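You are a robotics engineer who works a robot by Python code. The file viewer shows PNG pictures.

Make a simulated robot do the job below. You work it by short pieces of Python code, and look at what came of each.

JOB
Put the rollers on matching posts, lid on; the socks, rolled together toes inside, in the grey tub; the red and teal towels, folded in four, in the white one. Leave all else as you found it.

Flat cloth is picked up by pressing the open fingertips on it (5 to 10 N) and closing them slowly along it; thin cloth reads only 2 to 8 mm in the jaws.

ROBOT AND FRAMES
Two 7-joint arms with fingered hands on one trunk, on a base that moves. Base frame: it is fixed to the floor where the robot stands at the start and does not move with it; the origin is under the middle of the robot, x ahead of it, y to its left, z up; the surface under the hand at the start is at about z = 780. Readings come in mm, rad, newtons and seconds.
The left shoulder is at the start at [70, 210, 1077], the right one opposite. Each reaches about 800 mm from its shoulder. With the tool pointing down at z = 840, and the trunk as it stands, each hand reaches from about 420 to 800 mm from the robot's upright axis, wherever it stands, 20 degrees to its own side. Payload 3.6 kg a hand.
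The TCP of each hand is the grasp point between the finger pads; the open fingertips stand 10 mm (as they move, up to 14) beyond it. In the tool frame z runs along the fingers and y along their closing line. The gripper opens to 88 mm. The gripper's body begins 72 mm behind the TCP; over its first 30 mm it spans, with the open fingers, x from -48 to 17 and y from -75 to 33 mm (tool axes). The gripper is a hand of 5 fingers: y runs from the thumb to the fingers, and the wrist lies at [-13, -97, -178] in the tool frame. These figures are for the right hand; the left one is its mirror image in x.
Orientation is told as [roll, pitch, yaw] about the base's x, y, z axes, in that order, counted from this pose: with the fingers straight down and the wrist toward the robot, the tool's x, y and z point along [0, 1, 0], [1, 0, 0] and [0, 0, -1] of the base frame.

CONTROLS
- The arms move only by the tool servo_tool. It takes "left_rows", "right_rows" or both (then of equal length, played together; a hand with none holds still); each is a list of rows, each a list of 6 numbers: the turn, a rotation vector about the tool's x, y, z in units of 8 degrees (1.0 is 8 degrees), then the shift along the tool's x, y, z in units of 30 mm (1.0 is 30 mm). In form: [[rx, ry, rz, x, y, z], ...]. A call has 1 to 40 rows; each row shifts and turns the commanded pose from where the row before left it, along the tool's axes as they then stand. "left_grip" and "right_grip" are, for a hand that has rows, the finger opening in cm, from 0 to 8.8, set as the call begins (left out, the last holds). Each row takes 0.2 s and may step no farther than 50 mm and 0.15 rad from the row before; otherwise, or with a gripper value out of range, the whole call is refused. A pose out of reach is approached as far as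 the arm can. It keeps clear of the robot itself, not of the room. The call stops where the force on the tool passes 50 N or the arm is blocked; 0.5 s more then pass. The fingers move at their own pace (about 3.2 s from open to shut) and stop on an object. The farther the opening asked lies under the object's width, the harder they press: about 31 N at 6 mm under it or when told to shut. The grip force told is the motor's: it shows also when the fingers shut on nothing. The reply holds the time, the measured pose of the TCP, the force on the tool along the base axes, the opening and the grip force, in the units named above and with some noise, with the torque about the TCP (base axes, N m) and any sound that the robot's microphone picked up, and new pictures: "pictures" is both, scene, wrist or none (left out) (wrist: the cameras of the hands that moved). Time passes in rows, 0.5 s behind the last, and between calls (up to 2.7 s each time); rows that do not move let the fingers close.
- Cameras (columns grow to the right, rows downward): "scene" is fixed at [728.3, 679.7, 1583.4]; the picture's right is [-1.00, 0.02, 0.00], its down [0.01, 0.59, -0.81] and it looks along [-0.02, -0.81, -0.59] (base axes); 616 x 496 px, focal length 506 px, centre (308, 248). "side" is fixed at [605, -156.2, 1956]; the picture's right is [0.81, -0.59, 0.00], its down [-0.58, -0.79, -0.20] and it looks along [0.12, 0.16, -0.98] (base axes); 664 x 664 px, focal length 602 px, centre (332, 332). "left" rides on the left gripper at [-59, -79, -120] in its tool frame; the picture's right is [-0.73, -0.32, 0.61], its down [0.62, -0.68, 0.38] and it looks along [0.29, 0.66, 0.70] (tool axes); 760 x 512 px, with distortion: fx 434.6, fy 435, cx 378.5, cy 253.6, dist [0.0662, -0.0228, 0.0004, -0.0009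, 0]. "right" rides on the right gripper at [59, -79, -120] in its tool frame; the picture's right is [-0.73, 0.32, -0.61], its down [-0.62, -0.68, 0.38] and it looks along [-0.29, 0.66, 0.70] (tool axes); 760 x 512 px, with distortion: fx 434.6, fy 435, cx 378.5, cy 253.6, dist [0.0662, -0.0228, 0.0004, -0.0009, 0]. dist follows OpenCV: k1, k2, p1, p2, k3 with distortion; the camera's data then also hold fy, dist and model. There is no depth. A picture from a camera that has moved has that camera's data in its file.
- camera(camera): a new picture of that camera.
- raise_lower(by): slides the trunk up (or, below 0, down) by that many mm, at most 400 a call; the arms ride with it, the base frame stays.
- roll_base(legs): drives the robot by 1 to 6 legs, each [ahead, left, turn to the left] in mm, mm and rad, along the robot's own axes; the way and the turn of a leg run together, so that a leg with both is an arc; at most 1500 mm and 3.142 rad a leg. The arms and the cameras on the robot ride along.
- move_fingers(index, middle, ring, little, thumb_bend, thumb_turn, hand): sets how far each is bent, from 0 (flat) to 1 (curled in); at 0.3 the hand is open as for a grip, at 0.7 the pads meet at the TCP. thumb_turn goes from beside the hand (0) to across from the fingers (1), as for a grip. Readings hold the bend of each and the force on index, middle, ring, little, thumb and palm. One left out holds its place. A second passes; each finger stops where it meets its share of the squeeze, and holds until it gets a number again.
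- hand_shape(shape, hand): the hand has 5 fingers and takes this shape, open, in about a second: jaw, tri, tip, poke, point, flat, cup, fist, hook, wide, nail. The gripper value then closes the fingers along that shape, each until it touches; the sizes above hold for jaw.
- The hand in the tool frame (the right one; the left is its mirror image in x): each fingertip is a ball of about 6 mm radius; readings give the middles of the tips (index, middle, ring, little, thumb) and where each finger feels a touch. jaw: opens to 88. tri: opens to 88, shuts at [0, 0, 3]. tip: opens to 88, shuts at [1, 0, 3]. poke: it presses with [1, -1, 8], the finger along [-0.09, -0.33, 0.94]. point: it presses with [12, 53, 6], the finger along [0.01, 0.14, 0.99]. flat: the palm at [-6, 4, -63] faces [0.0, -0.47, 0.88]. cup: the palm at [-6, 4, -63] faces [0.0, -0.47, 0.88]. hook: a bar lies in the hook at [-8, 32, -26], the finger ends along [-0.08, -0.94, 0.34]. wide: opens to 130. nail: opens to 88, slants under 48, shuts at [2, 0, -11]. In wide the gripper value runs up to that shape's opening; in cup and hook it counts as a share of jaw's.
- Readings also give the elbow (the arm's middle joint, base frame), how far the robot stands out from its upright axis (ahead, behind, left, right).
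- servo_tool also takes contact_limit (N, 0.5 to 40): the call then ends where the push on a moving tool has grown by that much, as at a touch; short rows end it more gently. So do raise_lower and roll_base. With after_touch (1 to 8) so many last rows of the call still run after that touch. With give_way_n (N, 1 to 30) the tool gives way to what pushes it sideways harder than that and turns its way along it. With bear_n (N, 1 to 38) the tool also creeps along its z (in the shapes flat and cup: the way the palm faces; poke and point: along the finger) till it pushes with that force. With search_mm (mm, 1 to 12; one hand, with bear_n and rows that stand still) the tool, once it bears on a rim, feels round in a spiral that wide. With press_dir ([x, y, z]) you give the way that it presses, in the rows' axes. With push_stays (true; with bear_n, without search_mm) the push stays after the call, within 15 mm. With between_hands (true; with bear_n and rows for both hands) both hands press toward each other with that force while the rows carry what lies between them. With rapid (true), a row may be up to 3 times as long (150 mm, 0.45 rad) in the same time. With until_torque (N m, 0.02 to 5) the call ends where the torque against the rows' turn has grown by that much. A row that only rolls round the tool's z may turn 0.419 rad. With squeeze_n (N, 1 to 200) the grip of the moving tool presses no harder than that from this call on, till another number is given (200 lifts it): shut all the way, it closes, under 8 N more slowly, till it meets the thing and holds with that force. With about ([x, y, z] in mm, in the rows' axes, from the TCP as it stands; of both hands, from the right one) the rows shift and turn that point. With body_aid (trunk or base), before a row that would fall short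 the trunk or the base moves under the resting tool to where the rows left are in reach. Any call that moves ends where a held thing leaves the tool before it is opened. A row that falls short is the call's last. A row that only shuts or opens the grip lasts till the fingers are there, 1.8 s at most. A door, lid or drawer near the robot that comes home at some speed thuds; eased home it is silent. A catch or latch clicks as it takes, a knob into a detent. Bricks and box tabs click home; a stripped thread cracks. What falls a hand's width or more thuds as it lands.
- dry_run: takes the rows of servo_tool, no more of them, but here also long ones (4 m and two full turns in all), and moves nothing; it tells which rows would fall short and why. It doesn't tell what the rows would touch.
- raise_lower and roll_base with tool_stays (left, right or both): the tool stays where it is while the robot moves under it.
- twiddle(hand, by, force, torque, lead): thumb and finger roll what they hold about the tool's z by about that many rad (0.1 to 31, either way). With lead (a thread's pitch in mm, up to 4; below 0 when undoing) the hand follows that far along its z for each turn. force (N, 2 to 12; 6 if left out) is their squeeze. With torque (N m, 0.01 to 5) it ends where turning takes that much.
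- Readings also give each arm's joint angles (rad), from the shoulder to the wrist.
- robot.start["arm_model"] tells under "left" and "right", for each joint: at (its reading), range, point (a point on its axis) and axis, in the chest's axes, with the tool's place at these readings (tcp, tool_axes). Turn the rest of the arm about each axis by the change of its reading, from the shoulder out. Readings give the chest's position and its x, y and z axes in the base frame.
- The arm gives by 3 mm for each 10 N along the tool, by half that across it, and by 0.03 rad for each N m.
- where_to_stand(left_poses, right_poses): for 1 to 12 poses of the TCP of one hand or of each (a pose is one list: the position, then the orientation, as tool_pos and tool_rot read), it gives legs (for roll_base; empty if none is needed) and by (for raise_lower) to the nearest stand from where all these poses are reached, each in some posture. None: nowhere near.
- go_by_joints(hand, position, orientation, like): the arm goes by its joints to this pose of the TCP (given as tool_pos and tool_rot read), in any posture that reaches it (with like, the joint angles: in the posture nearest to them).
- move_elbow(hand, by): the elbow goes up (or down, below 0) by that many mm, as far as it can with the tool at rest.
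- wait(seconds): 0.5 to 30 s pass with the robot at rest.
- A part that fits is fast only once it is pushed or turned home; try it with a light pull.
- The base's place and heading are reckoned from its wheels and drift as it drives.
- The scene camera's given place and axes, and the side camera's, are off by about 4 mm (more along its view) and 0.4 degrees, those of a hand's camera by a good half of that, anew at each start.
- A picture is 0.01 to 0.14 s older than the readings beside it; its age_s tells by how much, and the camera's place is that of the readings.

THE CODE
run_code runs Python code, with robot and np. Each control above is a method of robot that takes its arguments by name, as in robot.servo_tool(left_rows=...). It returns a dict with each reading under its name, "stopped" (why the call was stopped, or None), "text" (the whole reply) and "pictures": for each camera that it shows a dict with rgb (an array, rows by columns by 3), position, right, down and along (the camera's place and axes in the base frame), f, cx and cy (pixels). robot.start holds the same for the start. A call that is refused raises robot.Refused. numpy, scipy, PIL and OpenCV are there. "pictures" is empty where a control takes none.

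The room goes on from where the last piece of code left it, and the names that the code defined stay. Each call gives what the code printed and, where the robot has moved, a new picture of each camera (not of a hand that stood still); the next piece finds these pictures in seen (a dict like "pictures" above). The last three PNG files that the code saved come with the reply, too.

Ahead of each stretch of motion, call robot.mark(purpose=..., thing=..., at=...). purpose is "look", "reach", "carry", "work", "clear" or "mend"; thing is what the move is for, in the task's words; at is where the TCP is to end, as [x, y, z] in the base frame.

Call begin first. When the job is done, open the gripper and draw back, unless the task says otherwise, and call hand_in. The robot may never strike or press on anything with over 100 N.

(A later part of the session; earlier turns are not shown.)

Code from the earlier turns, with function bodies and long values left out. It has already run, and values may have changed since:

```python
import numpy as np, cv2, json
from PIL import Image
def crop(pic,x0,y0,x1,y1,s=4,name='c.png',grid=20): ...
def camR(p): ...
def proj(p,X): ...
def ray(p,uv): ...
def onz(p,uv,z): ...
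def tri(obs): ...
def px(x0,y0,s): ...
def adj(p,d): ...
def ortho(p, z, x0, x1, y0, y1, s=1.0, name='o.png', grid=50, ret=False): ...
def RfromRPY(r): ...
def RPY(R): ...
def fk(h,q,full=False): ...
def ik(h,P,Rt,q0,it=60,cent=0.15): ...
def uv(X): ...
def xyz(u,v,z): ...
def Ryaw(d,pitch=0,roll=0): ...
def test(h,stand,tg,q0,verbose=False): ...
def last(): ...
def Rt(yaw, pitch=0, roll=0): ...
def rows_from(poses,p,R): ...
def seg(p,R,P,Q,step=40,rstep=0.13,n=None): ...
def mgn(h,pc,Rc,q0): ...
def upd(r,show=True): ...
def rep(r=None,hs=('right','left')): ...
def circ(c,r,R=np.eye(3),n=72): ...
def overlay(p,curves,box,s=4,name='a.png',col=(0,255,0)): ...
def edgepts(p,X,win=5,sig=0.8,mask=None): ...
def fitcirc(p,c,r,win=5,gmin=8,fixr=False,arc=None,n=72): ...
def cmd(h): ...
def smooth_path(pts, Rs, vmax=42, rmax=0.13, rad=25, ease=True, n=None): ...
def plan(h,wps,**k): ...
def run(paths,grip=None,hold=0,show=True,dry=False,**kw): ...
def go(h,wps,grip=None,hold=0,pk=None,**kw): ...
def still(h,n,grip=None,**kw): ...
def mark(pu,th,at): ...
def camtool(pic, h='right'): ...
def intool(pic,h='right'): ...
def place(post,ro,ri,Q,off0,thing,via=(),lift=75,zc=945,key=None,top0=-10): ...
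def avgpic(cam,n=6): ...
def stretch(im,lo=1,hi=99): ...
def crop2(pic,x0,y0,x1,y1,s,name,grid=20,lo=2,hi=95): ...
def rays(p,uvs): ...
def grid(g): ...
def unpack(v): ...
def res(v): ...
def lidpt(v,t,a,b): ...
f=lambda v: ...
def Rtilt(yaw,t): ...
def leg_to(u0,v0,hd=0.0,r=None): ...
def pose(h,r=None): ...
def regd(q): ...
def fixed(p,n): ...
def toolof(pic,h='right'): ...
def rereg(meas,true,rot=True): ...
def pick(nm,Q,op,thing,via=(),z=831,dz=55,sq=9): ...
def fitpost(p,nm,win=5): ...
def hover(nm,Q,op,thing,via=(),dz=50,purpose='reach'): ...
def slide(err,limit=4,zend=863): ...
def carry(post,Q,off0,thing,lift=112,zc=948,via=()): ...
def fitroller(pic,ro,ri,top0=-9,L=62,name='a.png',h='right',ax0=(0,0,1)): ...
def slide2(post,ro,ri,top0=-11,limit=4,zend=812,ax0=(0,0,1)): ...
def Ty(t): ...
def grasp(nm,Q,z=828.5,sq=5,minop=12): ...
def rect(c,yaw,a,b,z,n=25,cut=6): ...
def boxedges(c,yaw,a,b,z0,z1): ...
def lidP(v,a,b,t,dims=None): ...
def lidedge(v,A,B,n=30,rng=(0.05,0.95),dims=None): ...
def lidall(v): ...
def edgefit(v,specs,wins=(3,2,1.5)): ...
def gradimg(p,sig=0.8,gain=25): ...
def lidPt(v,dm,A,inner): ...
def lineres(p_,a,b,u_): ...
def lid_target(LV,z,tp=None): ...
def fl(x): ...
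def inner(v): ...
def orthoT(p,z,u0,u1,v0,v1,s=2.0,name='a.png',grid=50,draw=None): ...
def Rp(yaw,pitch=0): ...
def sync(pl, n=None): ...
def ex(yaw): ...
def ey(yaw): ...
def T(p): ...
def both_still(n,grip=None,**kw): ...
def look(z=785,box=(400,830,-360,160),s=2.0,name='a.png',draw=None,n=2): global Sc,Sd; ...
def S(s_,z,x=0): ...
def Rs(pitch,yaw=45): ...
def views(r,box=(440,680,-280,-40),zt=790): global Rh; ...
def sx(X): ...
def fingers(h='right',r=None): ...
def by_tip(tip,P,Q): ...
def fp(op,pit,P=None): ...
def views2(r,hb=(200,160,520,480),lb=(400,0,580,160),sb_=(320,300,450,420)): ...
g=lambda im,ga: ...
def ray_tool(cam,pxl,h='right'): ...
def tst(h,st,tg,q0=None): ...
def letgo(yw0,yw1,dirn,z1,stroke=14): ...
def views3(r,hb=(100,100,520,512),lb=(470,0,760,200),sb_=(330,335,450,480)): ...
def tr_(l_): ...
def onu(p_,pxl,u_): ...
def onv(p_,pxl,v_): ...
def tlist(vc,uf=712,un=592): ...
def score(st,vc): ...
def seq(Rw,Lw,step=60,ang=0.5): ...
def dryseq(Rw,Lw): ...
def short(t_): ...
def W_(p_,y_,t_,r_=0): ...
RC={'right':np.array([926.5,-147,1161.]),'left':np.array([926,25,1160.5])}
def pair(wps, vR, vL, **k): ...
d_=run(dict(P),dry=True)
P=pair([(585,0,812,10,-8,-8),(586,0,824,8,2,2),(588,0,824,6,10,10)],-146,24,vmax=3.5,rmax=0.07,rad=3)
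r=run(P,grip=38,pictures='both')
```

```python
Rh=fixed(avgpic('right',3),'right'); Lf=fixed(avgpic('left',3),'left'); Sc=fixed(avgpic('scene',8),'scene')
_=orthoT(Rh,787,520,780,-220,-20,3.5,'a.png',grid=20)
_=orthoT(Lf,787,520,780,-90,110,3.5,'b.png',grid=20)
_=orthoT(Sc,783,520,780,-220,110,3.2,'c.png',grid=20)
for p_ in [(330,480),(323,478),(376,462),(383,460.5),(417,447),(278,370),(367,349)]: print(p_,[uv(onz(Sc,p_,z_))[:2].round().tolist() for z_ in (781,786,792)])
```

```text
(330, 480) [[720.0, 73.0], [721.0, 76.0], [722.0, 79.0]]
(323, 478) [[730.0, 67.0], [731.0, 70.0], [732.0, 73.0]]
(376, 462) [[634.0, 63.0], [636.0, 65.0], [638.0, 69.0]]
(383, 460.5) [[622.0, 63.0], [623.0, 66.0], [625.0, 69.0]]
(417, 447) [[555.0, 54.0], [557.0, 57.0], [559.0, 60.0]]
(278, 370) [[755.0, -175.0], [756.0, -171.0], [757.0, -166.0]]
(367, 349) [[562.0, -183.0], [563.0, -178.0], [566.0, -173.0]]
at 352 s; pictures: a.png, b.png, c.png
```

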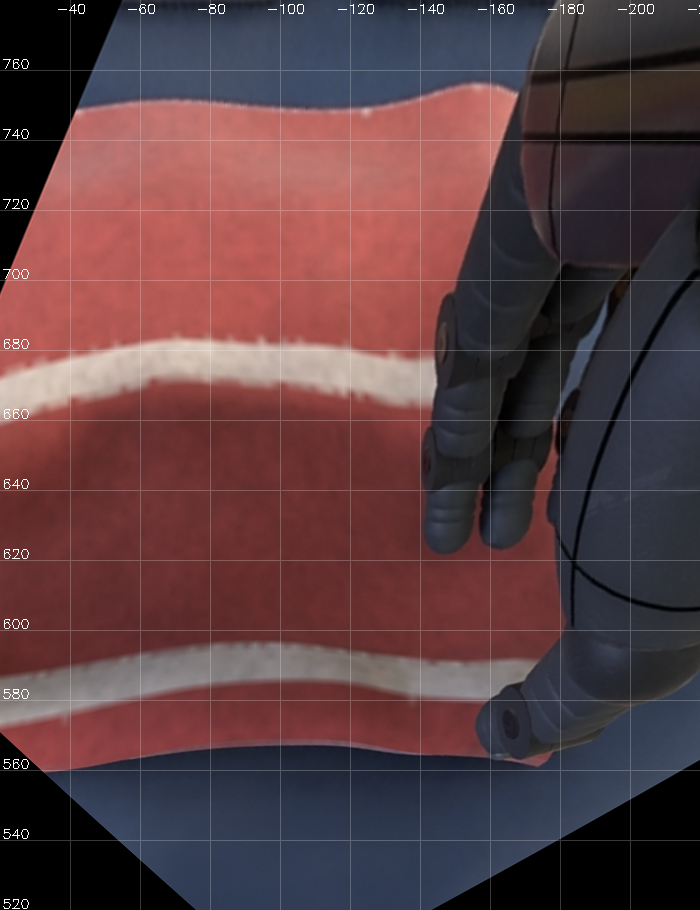

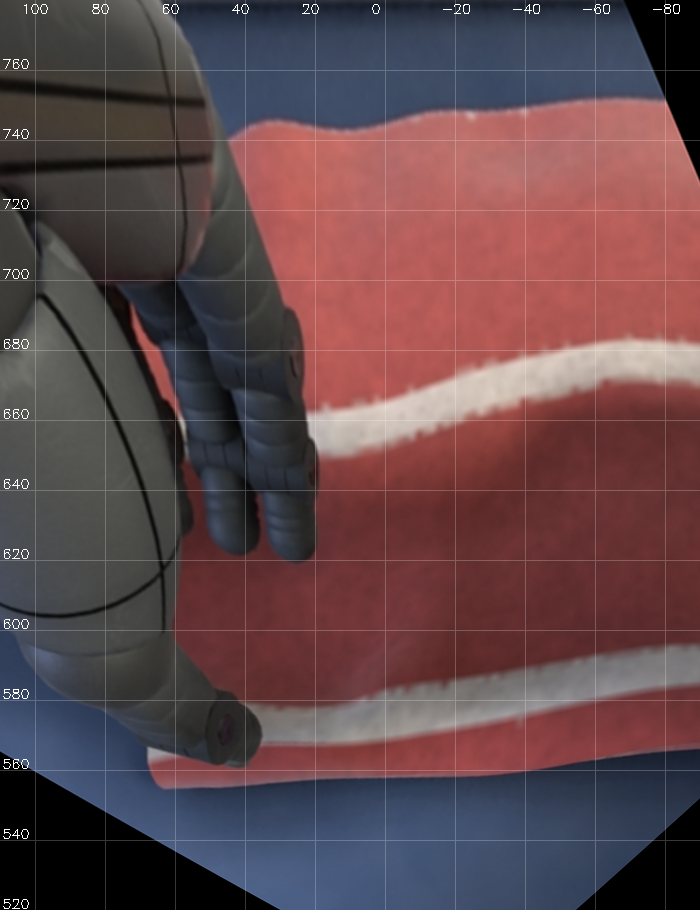

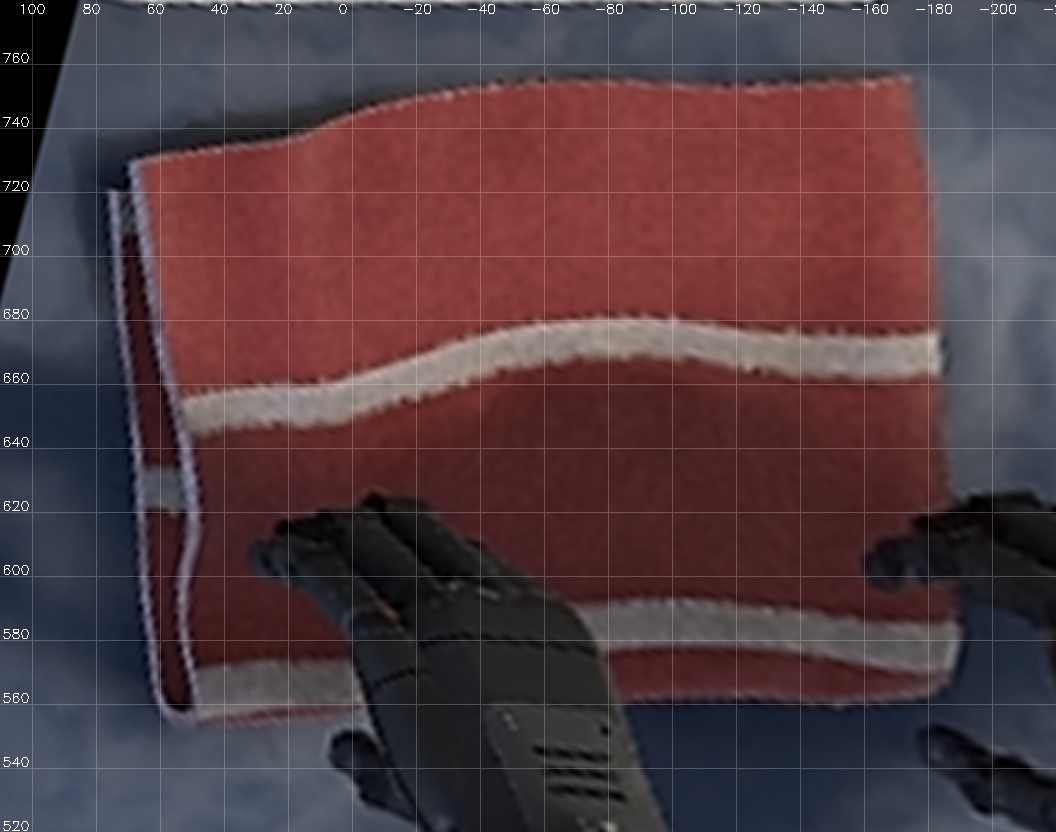

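```python
P=sync({'right':([W_((594,-130,812),5,10),W_((594,-128,801),5,10)],dict(vmax=7,rad=5)),'left':([W_((590,16,812),-5,10),W_((590,15,801),-5,10)],dict(vmax=7,rad=5))})
r=run(P)
r=both_still(5,bear_n=2)
for h_ in RC: print([uv(f).round(1) for f in fingers(h_)])
P={h_:[(cmd(h_)[0]+T((-d_*(i_+1)/6,0,0)),cmd(h_)[1]) for i_ in range(6)] for h_,d_ in (('right',24),('left',12))}
r=run(P,bear_n=1.5,pictures='both')
for h_ in RC: print([uv(f).round(1) for f in fingers(h_)])
_=look(785,(480,830,-260,140),2.5,'a.png',n=3)
Sc=fixed(avgpic('scene',6),'scene'); _=orthoT(Sc,783,500,780,-220,110,3.2,'c.png',grid=20)
```

```text
err right [1.  1.  0.8] [ 0.2 -0.2  0.1] rows 6
  err left [-0.6 -0.8  1.2] [ 0.2 -0.  -0.2] rows 6
t 353.5 stopped None
  right uv [ 595.2 -127.2  801.8] rpyT [0.1 9.8 5.1] F [0.3, 0.4, 0.5] open 37.6 gf 0.0 ff [0.0, 0.0, 0.0, 0.1, 0.0, 0.1]
  left uv [589.2  14.3 802.2] rpyT [ 0.2 10.  -5.1] F [-0.7, -0.3, 1.5] open 36.3 gf 0.1 ff [0.0, 0.0, 0.1, 0.1, 0.0, 0.0]
  >> ["left joints allow a turn about the tool's z of: [0.873, -0.698]", "right joints allow a turn about the tool's z of: [1.92, -0.873]"]
  err left [-0.7 -0.6  0.6] [ 0.2 -0.  -0.2] rows 5
  err right [ 0.9  1.1 -0.7] [ 0.2 -0.2  0.1] rows 5
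t 355.2 stopped None
  left uv [589.2  14.6 801.6] rpyT [ 0.2 10.  -5.1] F [-0.7, 0.1, 1.5] open 38.3 gf 0.0 ff [0.0, 0.1, 0.0, 0.1, 0.1, 0.1]
  right uv [ 595.1 -127.1  800.3] rpyT [0.1 9.8 5.1] F [-0.5, 0.0, 1.6] open 38.0 gf 0.1 ff [0.1, 0.1, 0.0, 0.0, 0.0, 0.1]
  >> ["left joints allow a turn about the tool's z of: [0.873, -0.698]", "right joints allow a turn about the tool's z of: [1.92, -0.873]"]
[array([ 618.7, -120.3,  793.6]), array([ 619.1, -133. ,  793.5]), array([ 621.3, -147.9,  796.2]), array([ 626.1, -160.5,  805.9]), array([ 568.8, -129.7,  801.9])]
[array([612.9,   6.9, 794.2]), array([613.9,  20.8, 794.1]), array([615.5,  34.8, 796.7]), array([620.8,  47.5, 807.9]), array([563.1,  16.4, 802.3])]
  err right [0.1 0.3 1. ] [ 0.  -0.1  0. ] rows 6
  err left [ 0.2 -0.4  0.4] [0. 0. 0.] rows 6
t 356.9 stopped None
  right uv [ 571.2 -126.9  801.3] rpyT [0.1 9.7 5.1] F [0.9, 0.4, 0.3] open 38.0 gf 0.0 ff [0.0, 0.0, 0.0, 0.0, 0.1, 0.0]
  left uv [577.3  14.2 802. ] rpyT [ 0.2 10.  -5.1] F [0.2, 0.2, 1.0] open 38.0 gf 0.0 ff [0.0, 0.0, 0.0, 0.0, 0.1, 0.0]
  >> ["left joints allow a turn about the tool's z of: [0.873, -1.92]", "right joints allow a turn about the tool's z of: [0.698, -0.873]"]
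[array([ 594.9, -120. ,  794.7]), array([ 594.9, -133.1,  794.5]), array([ 597.5, -147.7,  797.2]), array([ 602.2, -160.3,  806.9]), array([ 545. , -129.4,  802.9])]
[array([600.2,   6.5, 793.9]), array([603.6,  20.8, 794.6]), array([603.6,  34.4, 797.1]), array([608.9,  47.1, 808.3]), array([551.2,  16. , 802.7])]
at 357 s; pictures: scene, right, left, side, a.png, c.png
```

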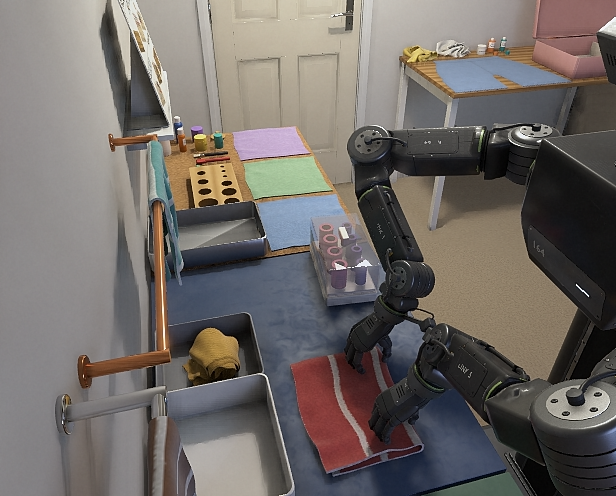

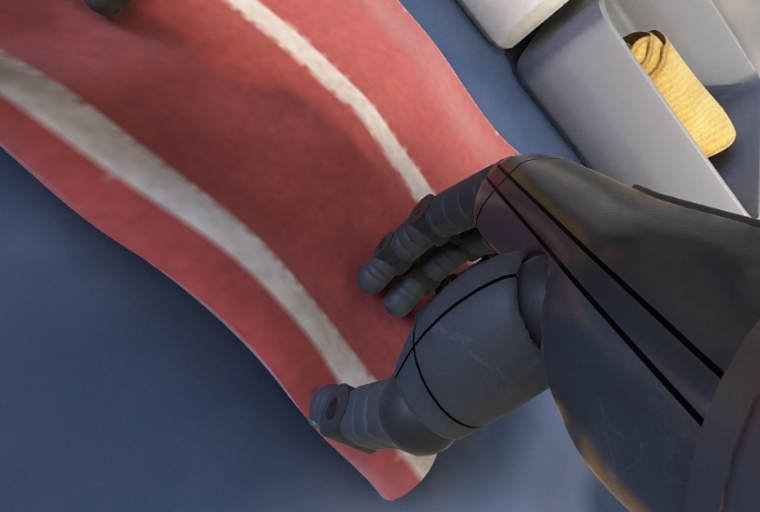

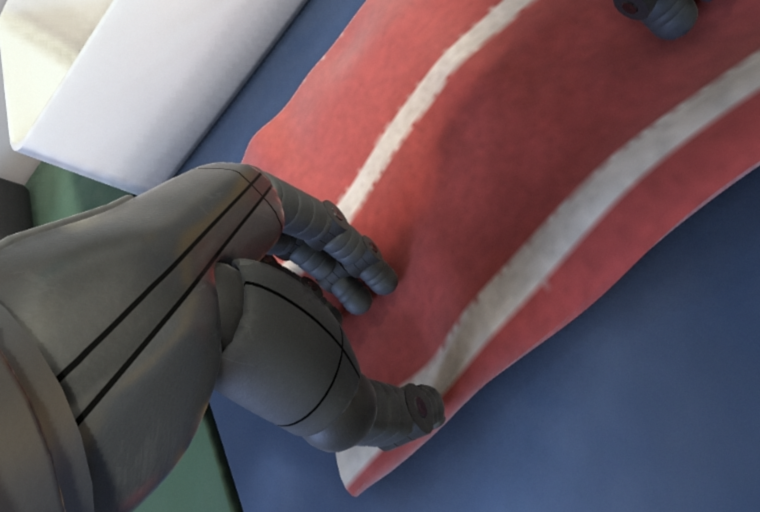

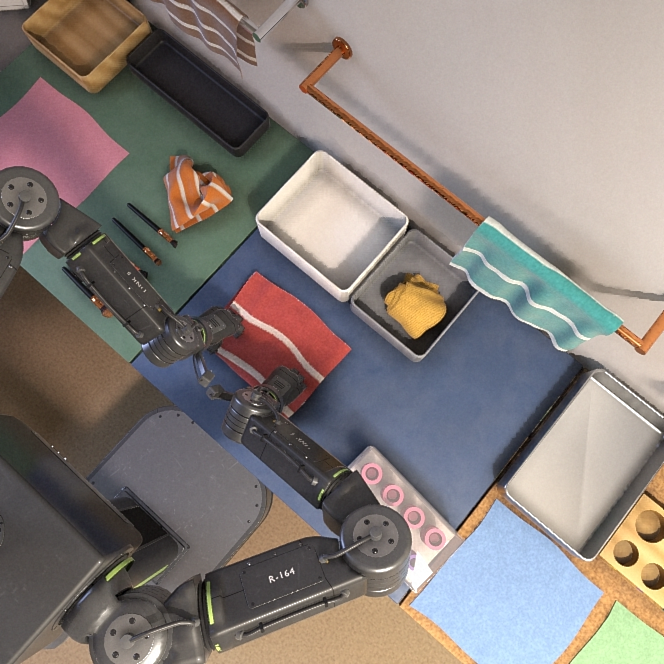

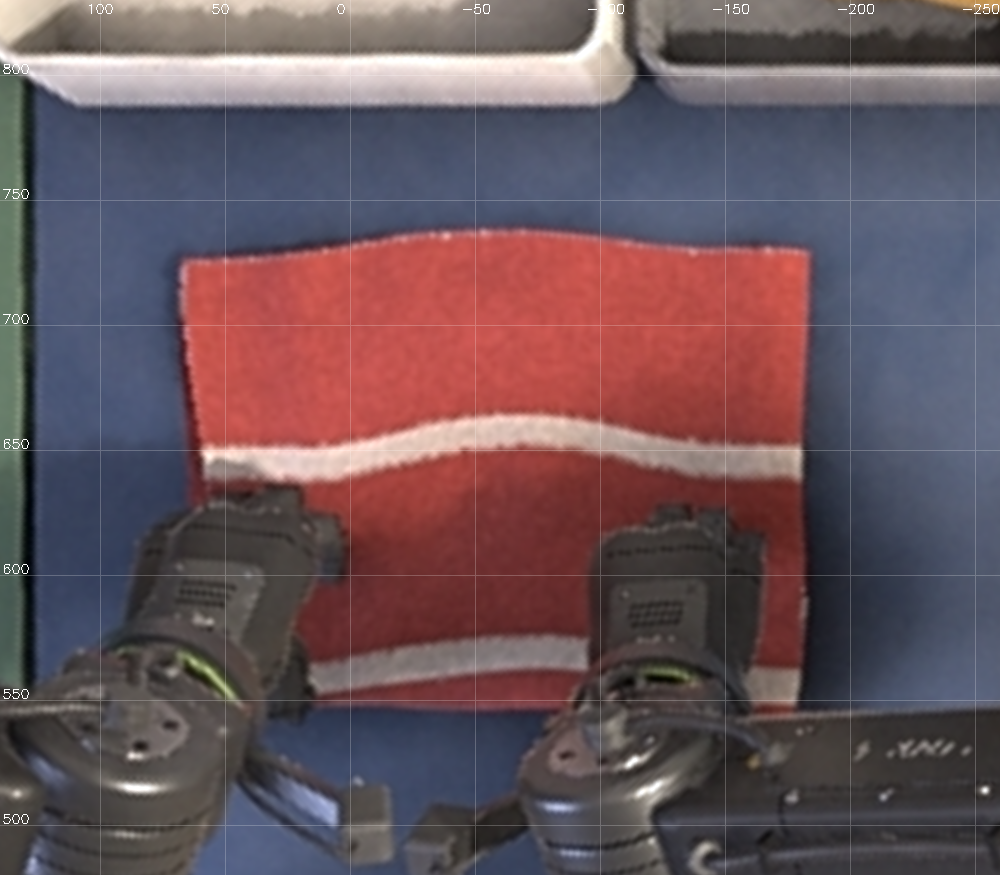

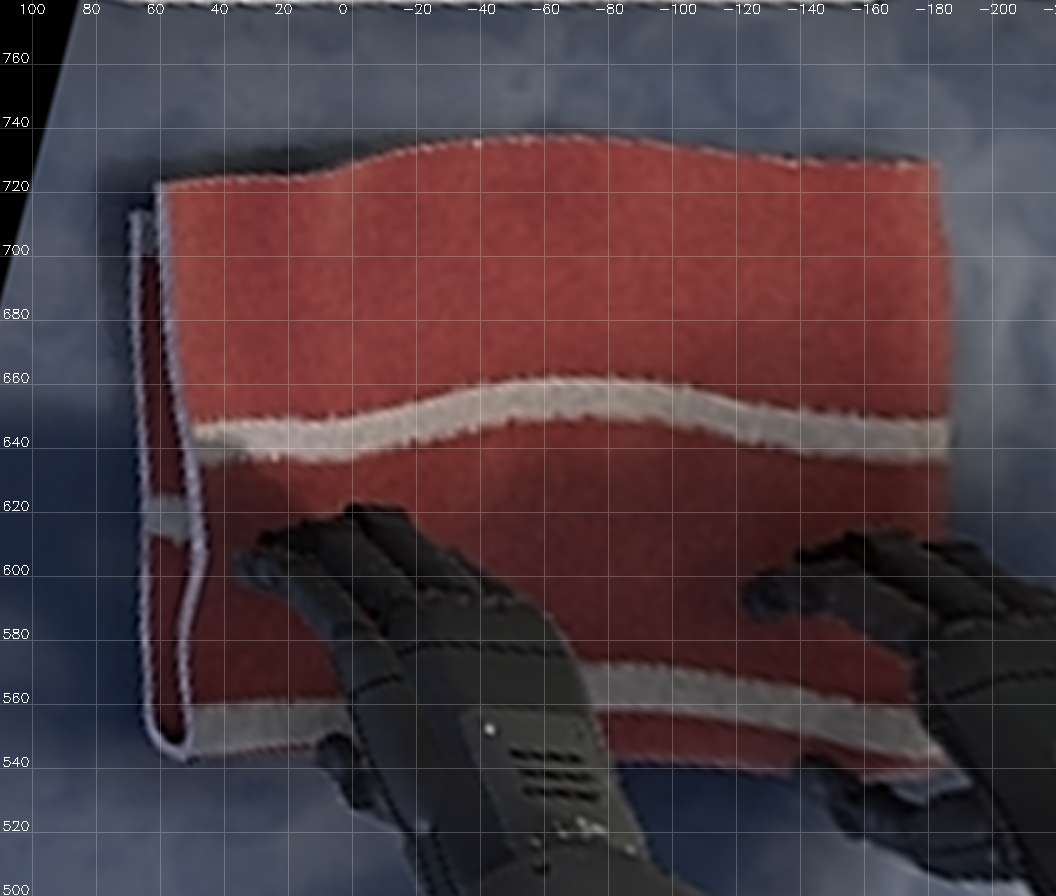

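```python
mark('mend','even out the red towel\'s two layers',T((555,-127,797)))
P=sync({'right':([W_((572,-127,797.5),5,-1.5)],dict(vmax=3,rmax=0.06)),'left':([W_((578,14,797.5),-5,-1.5)],dict(vmax=3,rmax=0.06))})
d_=run(dict(P),dry=True); print(short(d_))
r=run(P)
r=both_still(5,bear_n=4)
for h_ in RC: print([uv(f).round(1) for f in fingers(h_)])
P={h_:[(cmd(h_)[0]-T(ey(y_))*min(d_,2.1*(i_+1)),cmd(h_)[1]) for i_ in range(11)] for h_,d_,y_ in (('right',17,5),('left',9,-5))}
print(short(run(dict(P),dry=True)))
r=run(P,grip={'right':0,'left':20},bear_n=4,pictures='both')
for h_ in RC: print([uv(f).round(1) for f in fingers(h_)])
_=look(785,(480,830,-260,140),2.5,'a.png',n=3)
Sc=fixed(avgpic('scene',6),'scene'); _=orthoT(Sc,783,500,780,-220,110,3.2,'c.png',grid=20)
```

```text
every row is in reach
  err right [-0.2  0.1 -0. ] [ 0.  -0.1  0.1] rows 5
  err left [-0.2  0.5  0.4] [-0.2  0.1  0.2] rows 5
t 358.5 stopped None
  right uv [ 571.9 -126.9  797.5] rpyT [ 0.  -1.6  5.1] F [-0.1, -0.2, 0.5] open 38.3 gf 0.0 ff [0.1, 0.0, 0.0, 0.1, 0.1, 0.0]
  left uv [577.9  14.5 797.9] rpyT [-0.2 -1.4 -4.8] F [-0.4, -0.3, 0.3] open 37.3 gf 0.1 ff [0.0, 0.0, 0.1, 0.0, 0.0, 0.0]
  >> ["left joints allow a turn about the tool's z of: [1.222, -1.222]", "right joints allow a turn about the tool's z of: [0.698, -1.222]"]
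  err left [-0.7  0.3 -2. ] [-0.2  0.1  0.2] rows 5
  err right [-0.1  0.1 -2.5] [ 0.1 -0.2  0.1] rows 5
t 360.2 stopped None
  left uv [577.3  14.4 795.5] rpyT [-0.2 -1.4 -4.8] F [-0.6, -0.4, 3.5] open 37.0 gf 0.0 ff [0.1, 0.1, 0.0, 0.0, 0.0, 0.0]
  right uv [ 571.9 -126.9  795. ] rpyT [ 0.  -1.7  5.1] F [-0.7, 0.0, 3.8] open 37.0 gf 0.1 ff [0.1, 0.1, 0.0, 0.0, 0.0, 0.0]
  >> ["left joints allow a turn about the tool's z of: [1.222, -1.222]", "right joints allow a turn about the tool's z of: [0.698, -1.222]"]
[array([ 594.8, -120.9,  791.7]), array([ 597.3, -134.4,  792.2]), array([ 598.5, -147.7,  795.8]), array([ 601.2, -160.4,  806.1]), array([ 545.9, -129.5,  791.3])]
[array([601.9,   7.1, 792.5]), array([603.4,  22. , 792.2]), array([604.1,  34.8, 795.3]), array([607. ,  47.8, 807. ]), array([551.6,  17.3, 791.9])]
every row is in reach
  err right [ 0.4 -0.2  1. ] [-0.   0.1 -0.1] rows 11
  err left [ 0.4 -0.7 -0.3] [ 0.  -0.1  0.1] rows 11
t 363.1 stopped None
  right uv [ 555.3 -128.7  796. ] rpyT [-0.  -1.6  5.1] F [0.5, -0.5, 4.0] open 0.0 gf 7.7 ff [0.1, 0.0, 0.1, 0.0, 0.1, 0.1]
  left uv [568.6  14.4 795.2] rpyT [-0.2 -1.5 -4.7] F [1.3, -0.1, 5.2] open 11.2 gf 0.8 ff [0.1, 0.1, 0.0, 0.1, 0.0, 0.0]
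  >> ["left joints allow a turn about the tool's z of: [1.222, -1.047]", "right joints allow a turn about the tool's z of: [0.0, -1.222]"]
[array([ 557.6, -123.5,  792.6]), array([ 558.5, -136.4,  793.3]), array([ 556.6, -151.3,  795.2]), array([ 558.7, -163.5,  806.1]), array([ 540.1, -130.6,  791. ])]
[array([580.6,   8.5, 792.1]), array([581.4,  23.9, 792.8]), array([578. ,  37.9, 795. ]), array([579.6,  50.2, 806.2]), array([556. ,  15.9, 791.9])]
at 363 s; pictures: scene, right, left, side, a.png, c.png
```

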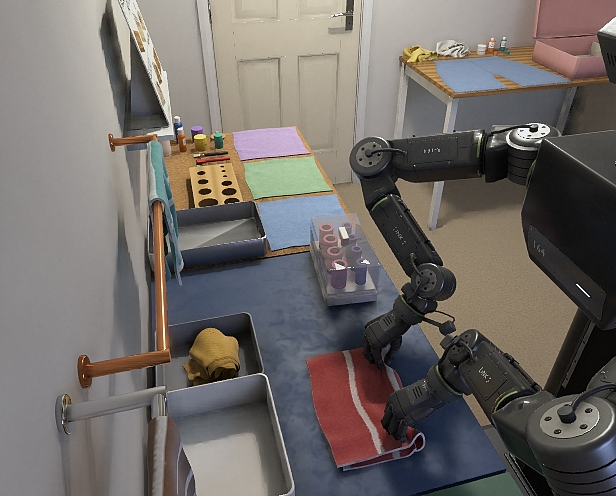

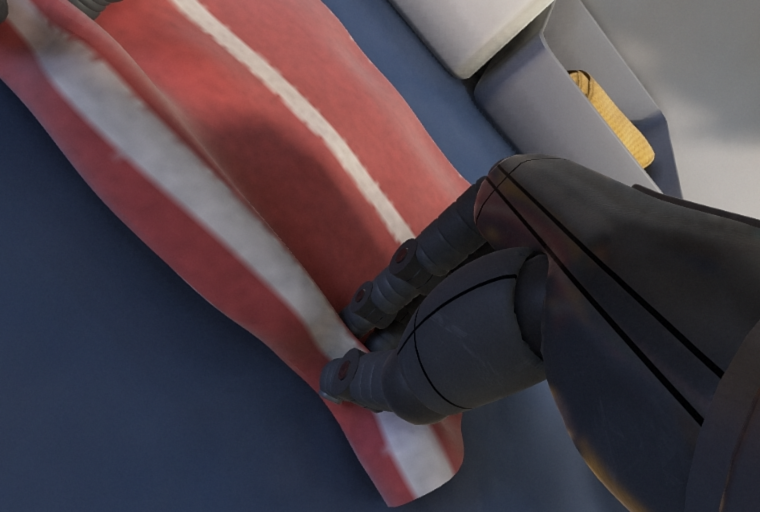

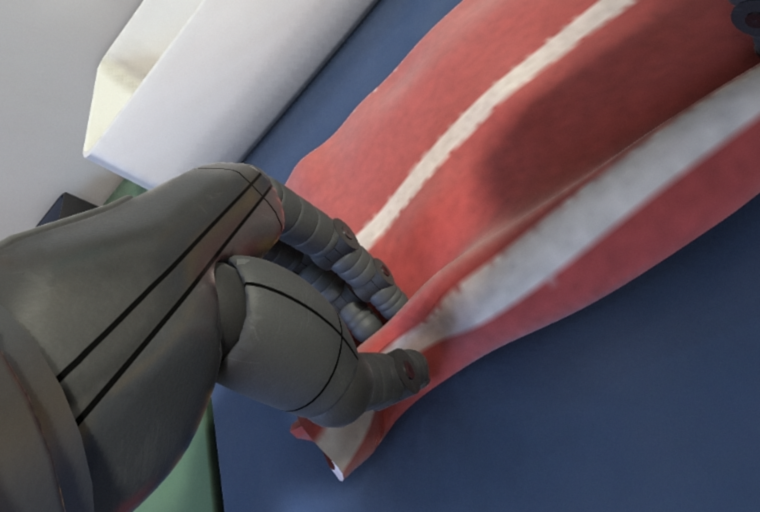

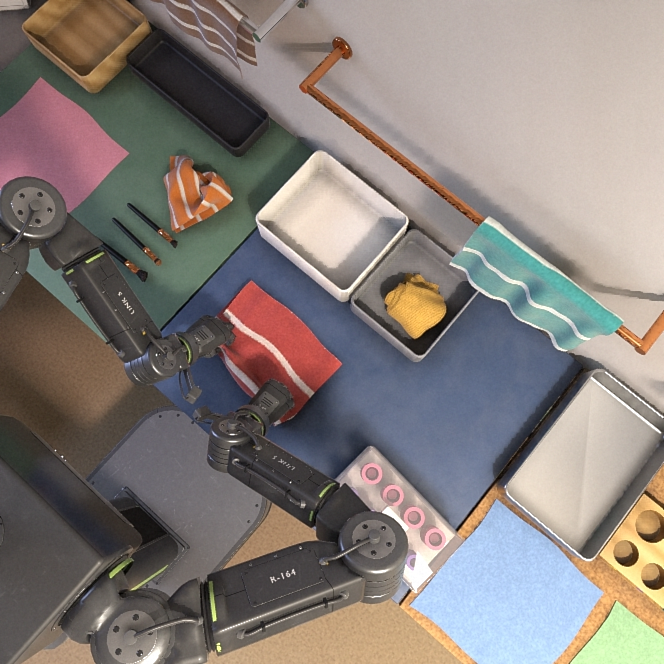

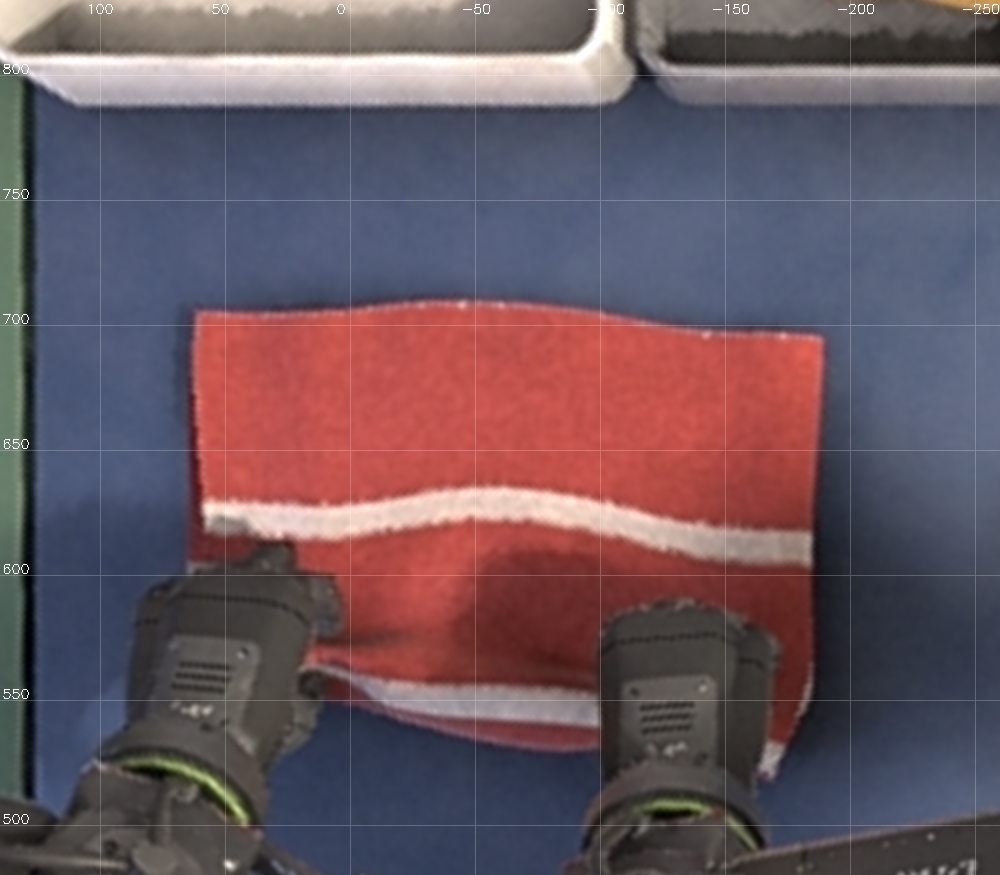

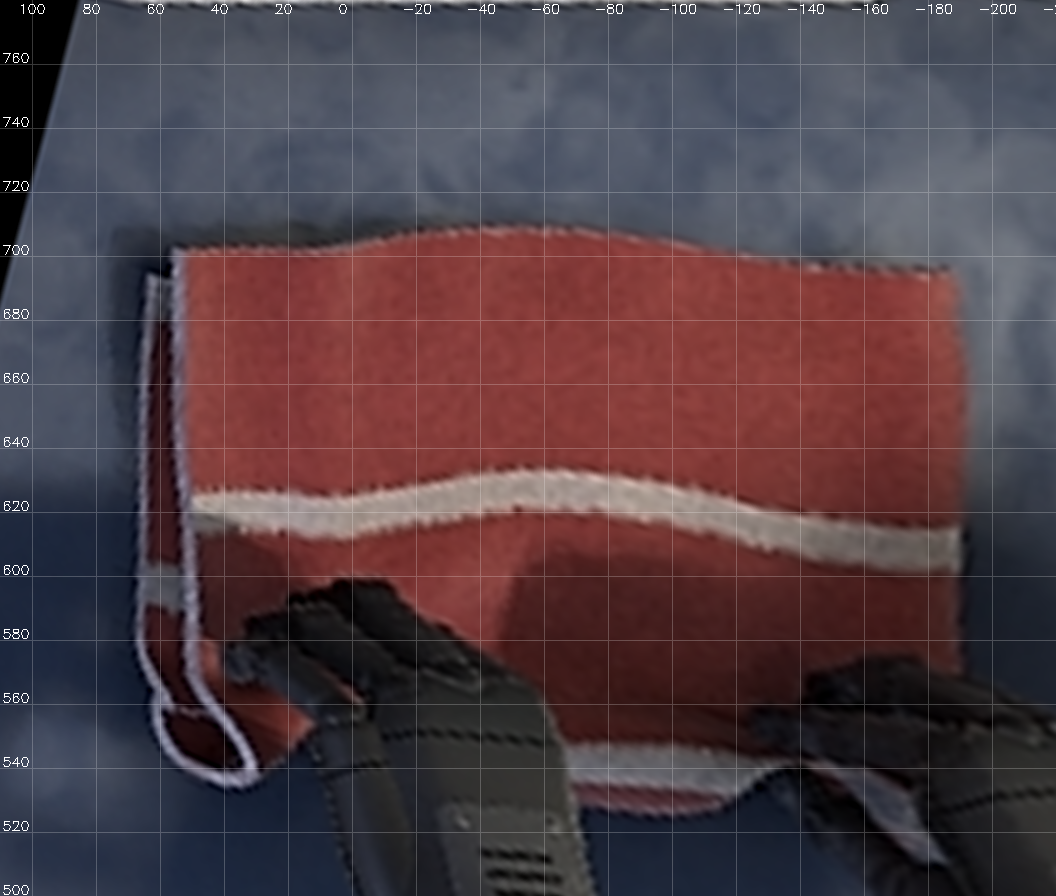

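```python
r=run({'left':[cmd('left')]*5},grip=0,bear_n=3)
P=sync({'right':([W_((558,-129,830),5,0),W_((563,-130,952),4,10)],dict(vmax=16)),'left':([W_((568,15,830),-5,0),W_((565,16,952),-4,10)],dict(vmax=16))})
d_=run(dict(P),dry=True); print(short(d_))
if d_.startswith('every') and last()['left_grip force' if 'left_grip force' in last() else [k for k in last() if k.startswith('left') and 'grip' in k and 'force' in k][0]]>5:
    mark('mend','re-lay the red towel with even hems',T((563,-130,952)))
    r=run(P,pictures='both')
    Sc=fixed(avgpic('scene',6),'scene'); crop2(Sc,320,250,480,480,4.5,'c.png',20,1,99)
```

```text
err left [-0.2  0.2  0.5] [-0.   0.1 -0.1] rows 5
t 364.6 stopped None
  left uv [568.5  14.7 795.7] rpyT [-0.2 -1.4 -4.8] F [0.4, -0.1, 2.1] open 6.3 gf 7.5 ff [0.0, 0.0, 0.0, 0.1, 0.0, 0.1]
  >> ["left joints allow a turn about the tool's z of: [1.222, -1.047]"]
every row is in reach
  err right [ 0.2  0.5 -1. ] [-0.   0.1 -0.1] rows 11
  err left [ 0.3 -0.3 -1.1] [ 0.3  0.1 -0.1] rows 11
t 367.4 stopped None
  right uv [ 563.3 -129.5  951. ] rpyT [ 0.  10.1  3.9] F [-0.3, 0.4, -0.8] open 0.0 gf 7.0 ff [0.1, 0.0, 0.1, 0.1, 0.1, 0.1]
  left uv [565.2  15.6 950.9] rpyT [ 0.3 10.  -4. ] F [-0.4, -0.3, -0.9] open 5.6 gf 7.8 ff [0.1, 0.0, 0.0, 0.0, 0.1, 0.0]
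  >> ["left joints allow a turn about the tool's z of: [2.618, -1.92]", "right joints allow a turn about the tool's z of: [0.698, -2.793]"]
at 370 s; pictures: scene, right, left, side, c.png
```

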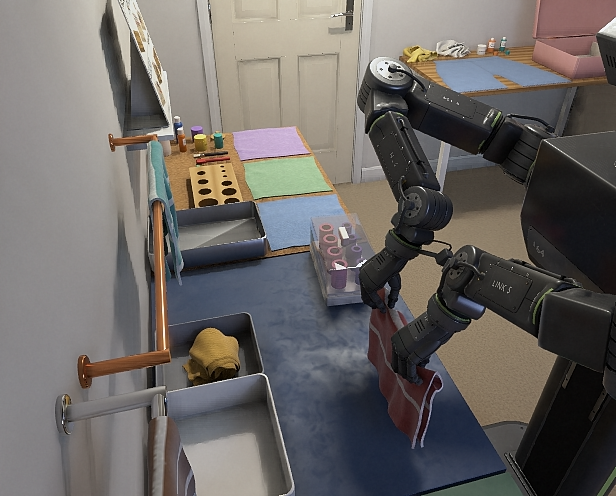

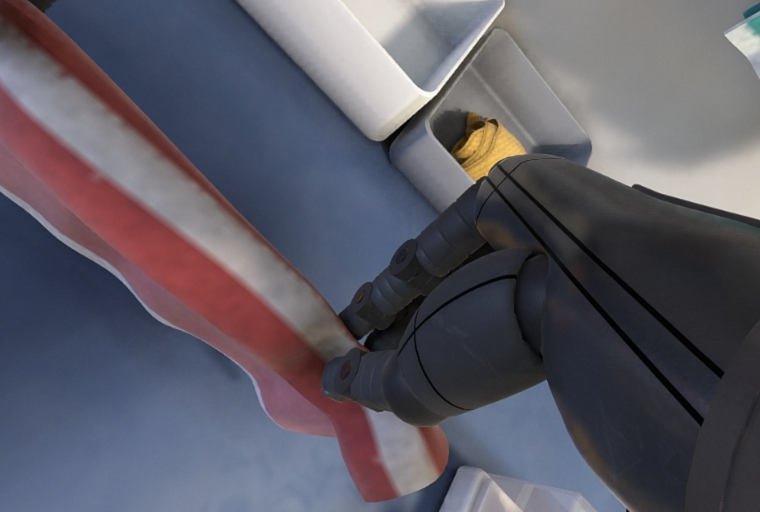

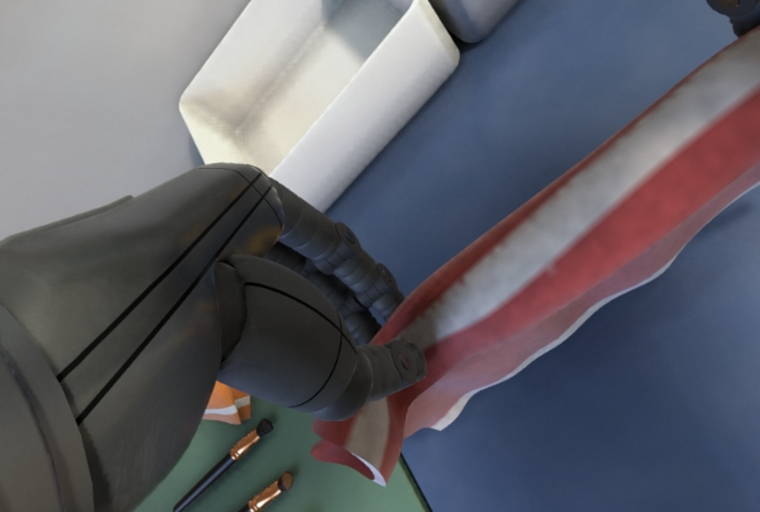

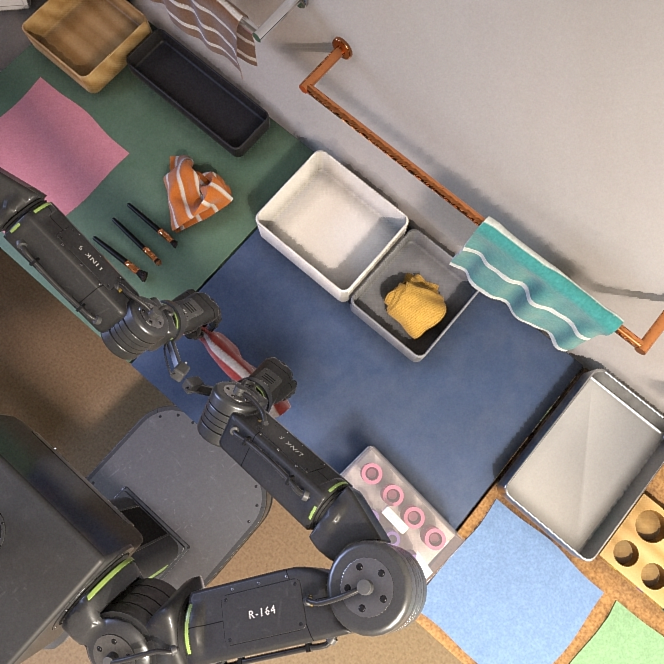

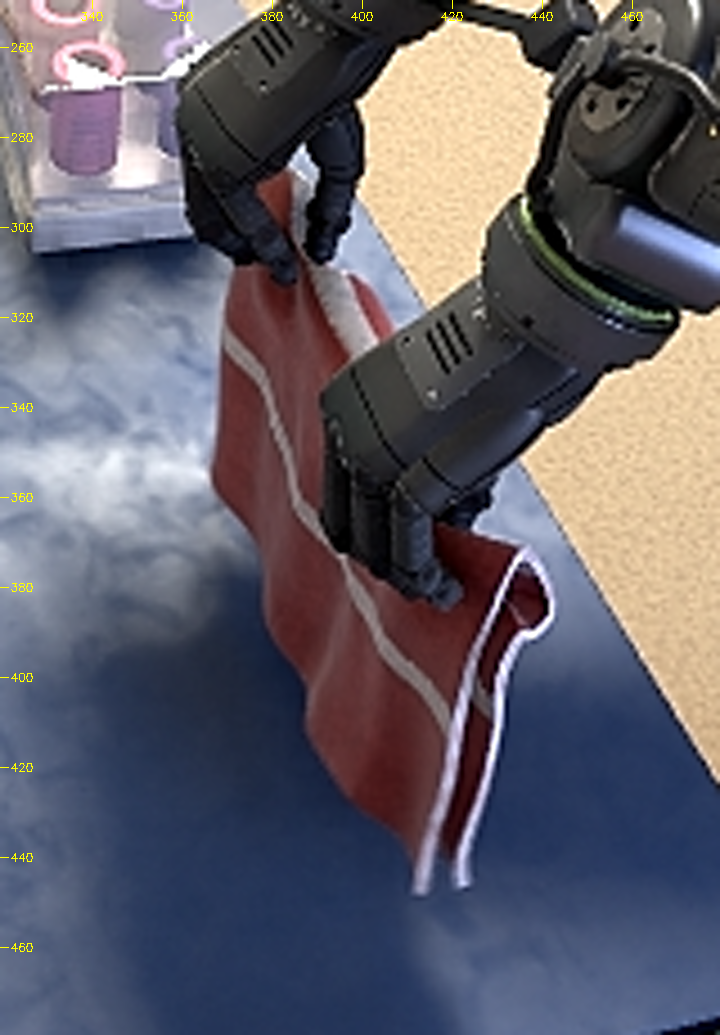

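```python
Rh=fixed(avgpic('right',4),'right'); Lf=fixed(avgpic('left',4),'left'); Sc=fixed(avgpic('scene',8),'scene')
crop2(Rh,0,140,480,512,2.4,'a.png',20,1,99); crop2(Lf,300,140,760,512,2.4,'b.png',20,1,99)
print('front-left',tr_([(Sc,(422.5,446.5)),(Lf,(440,430))]))
for nm,p_ in [('back-left',(413,448.5)),('back mid',(387.5,410)),('back mid2',(378,386)),('back right',(366.5,354))]:
    print(nm,[onu(Sc,p_,u_).tolist() for u_ in (565,575,585,595)])
```

```text
front-left (array([557.9,  76.4, 817. ]), [[1.1, 0.3], [-0.2, -3.3]])
back-left [[565.0, 58.3, 786.6], [575.0, 72.8, 813.1], [585.0, 87.3, 839.7], [595.0, 101.8, 866.3]]
back mid [[565.0, -50.6, 749.3], [575.0, -32.5, 777.1], [585.0, -14.4, 804.9], [595.0, 3.7, 832.7]]
back mid2 [[565.0, -103.7, 757.0], [575.0, -83.9, 784.5], [585.0, -64.0, 812.1], [595.0, -44.1, 839.6]]
back right [[565.0, -175.1, 774.7], [575.0, -152.8, 801.6], [585.0, -130.6, 828.6], [595.0, -108.3, 855.6]]
at 370 s; pictures: a.png, b.png
```

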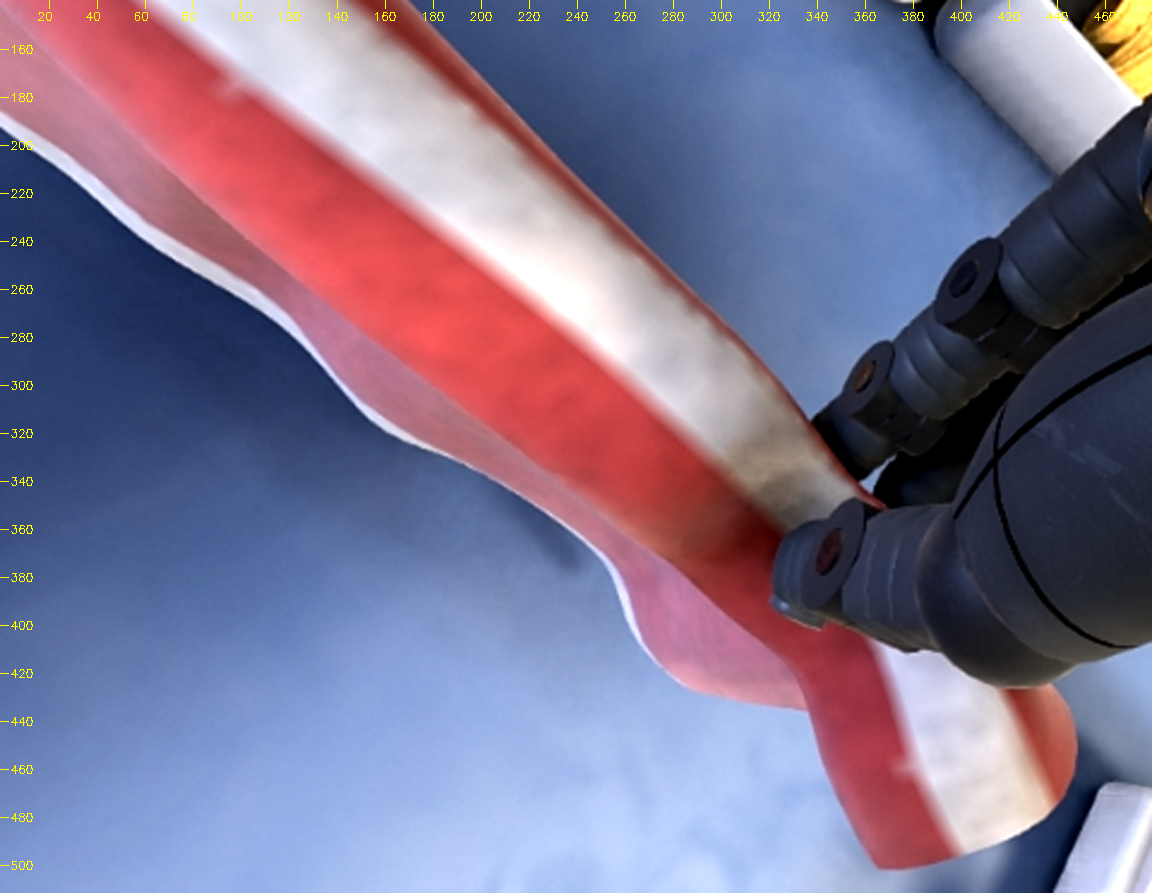

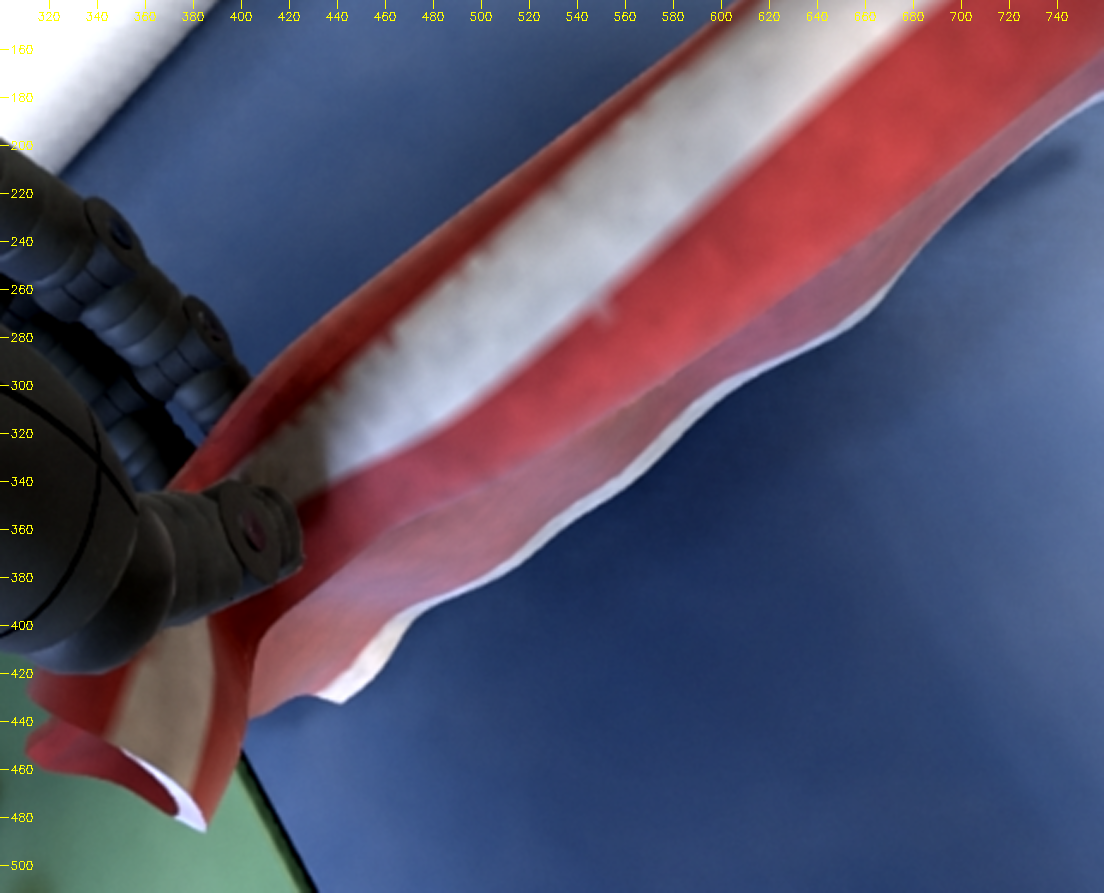

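```python
print(uv(np.array(Rh['position'])).round(),uv(np.array(Lf['position'])).round())
for h_ in RC: print([uv(f).round(1) for f in fingers(h_)])
for p_ in [(280,425),(255,372),(160,320),(120,278)]: print(p_,[uv(onz(Rh,p_,z_))[:2].round().tolist() for z_ in (785,815,850)])
ims=[]
for z_ in (785,805,825,845):
    a_=orthoT(Rh,z_,530,600,-200,100,3,None); b_=orthoT(Lf,z_,530,600,-200,100,3,None)
    m_=np.dstack([a_[:,:,1],b_[:,:,1],b_[:,:,1]]).copy(); cv2.putText(m_,str(z_),(5,20),cv2.FONT_HERSHEY_SIMPLEX,0.7,(255,255,0),2); ims.append(m_)
Image.fromarray(np.vstack(ims)).save('a.png')
```

```text
[ 502.  -76. 1081.] [ 502.  -40. 1084.]
[array([ 563.6, -123.7,  947.3]), array([ 565.7, -137.4,  947.8]), array([ 565. , -152.8,  950.7]), array([ 568. , -164.3,  960.8]), array([ 547.3, -131.1,  949.2])]
[array([573.3,   9.9, 946. ]), array([572.6,  25.2, 947.2]), array([569.4,  39.6, 951.2]), array([572.9,  51.6, 961.2]), array([554.6,  15.1, 950.5])]
(280, 425) [[550.0, -180.0], [546.0, -169.0], [540.0, -157.0]]
(255, 372) [[567.0, -145.0], [560.0, -138.0], [553.0, -130.0]]
(160, 320) [[557.0, -78.0], [552.0, -78.0], [545.0, -78.0]]
(120, 278) [[563.0, -45.0], [556.0, -49.0], [549.0, -52.0]]
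at 370 s; pictures: a.png
```

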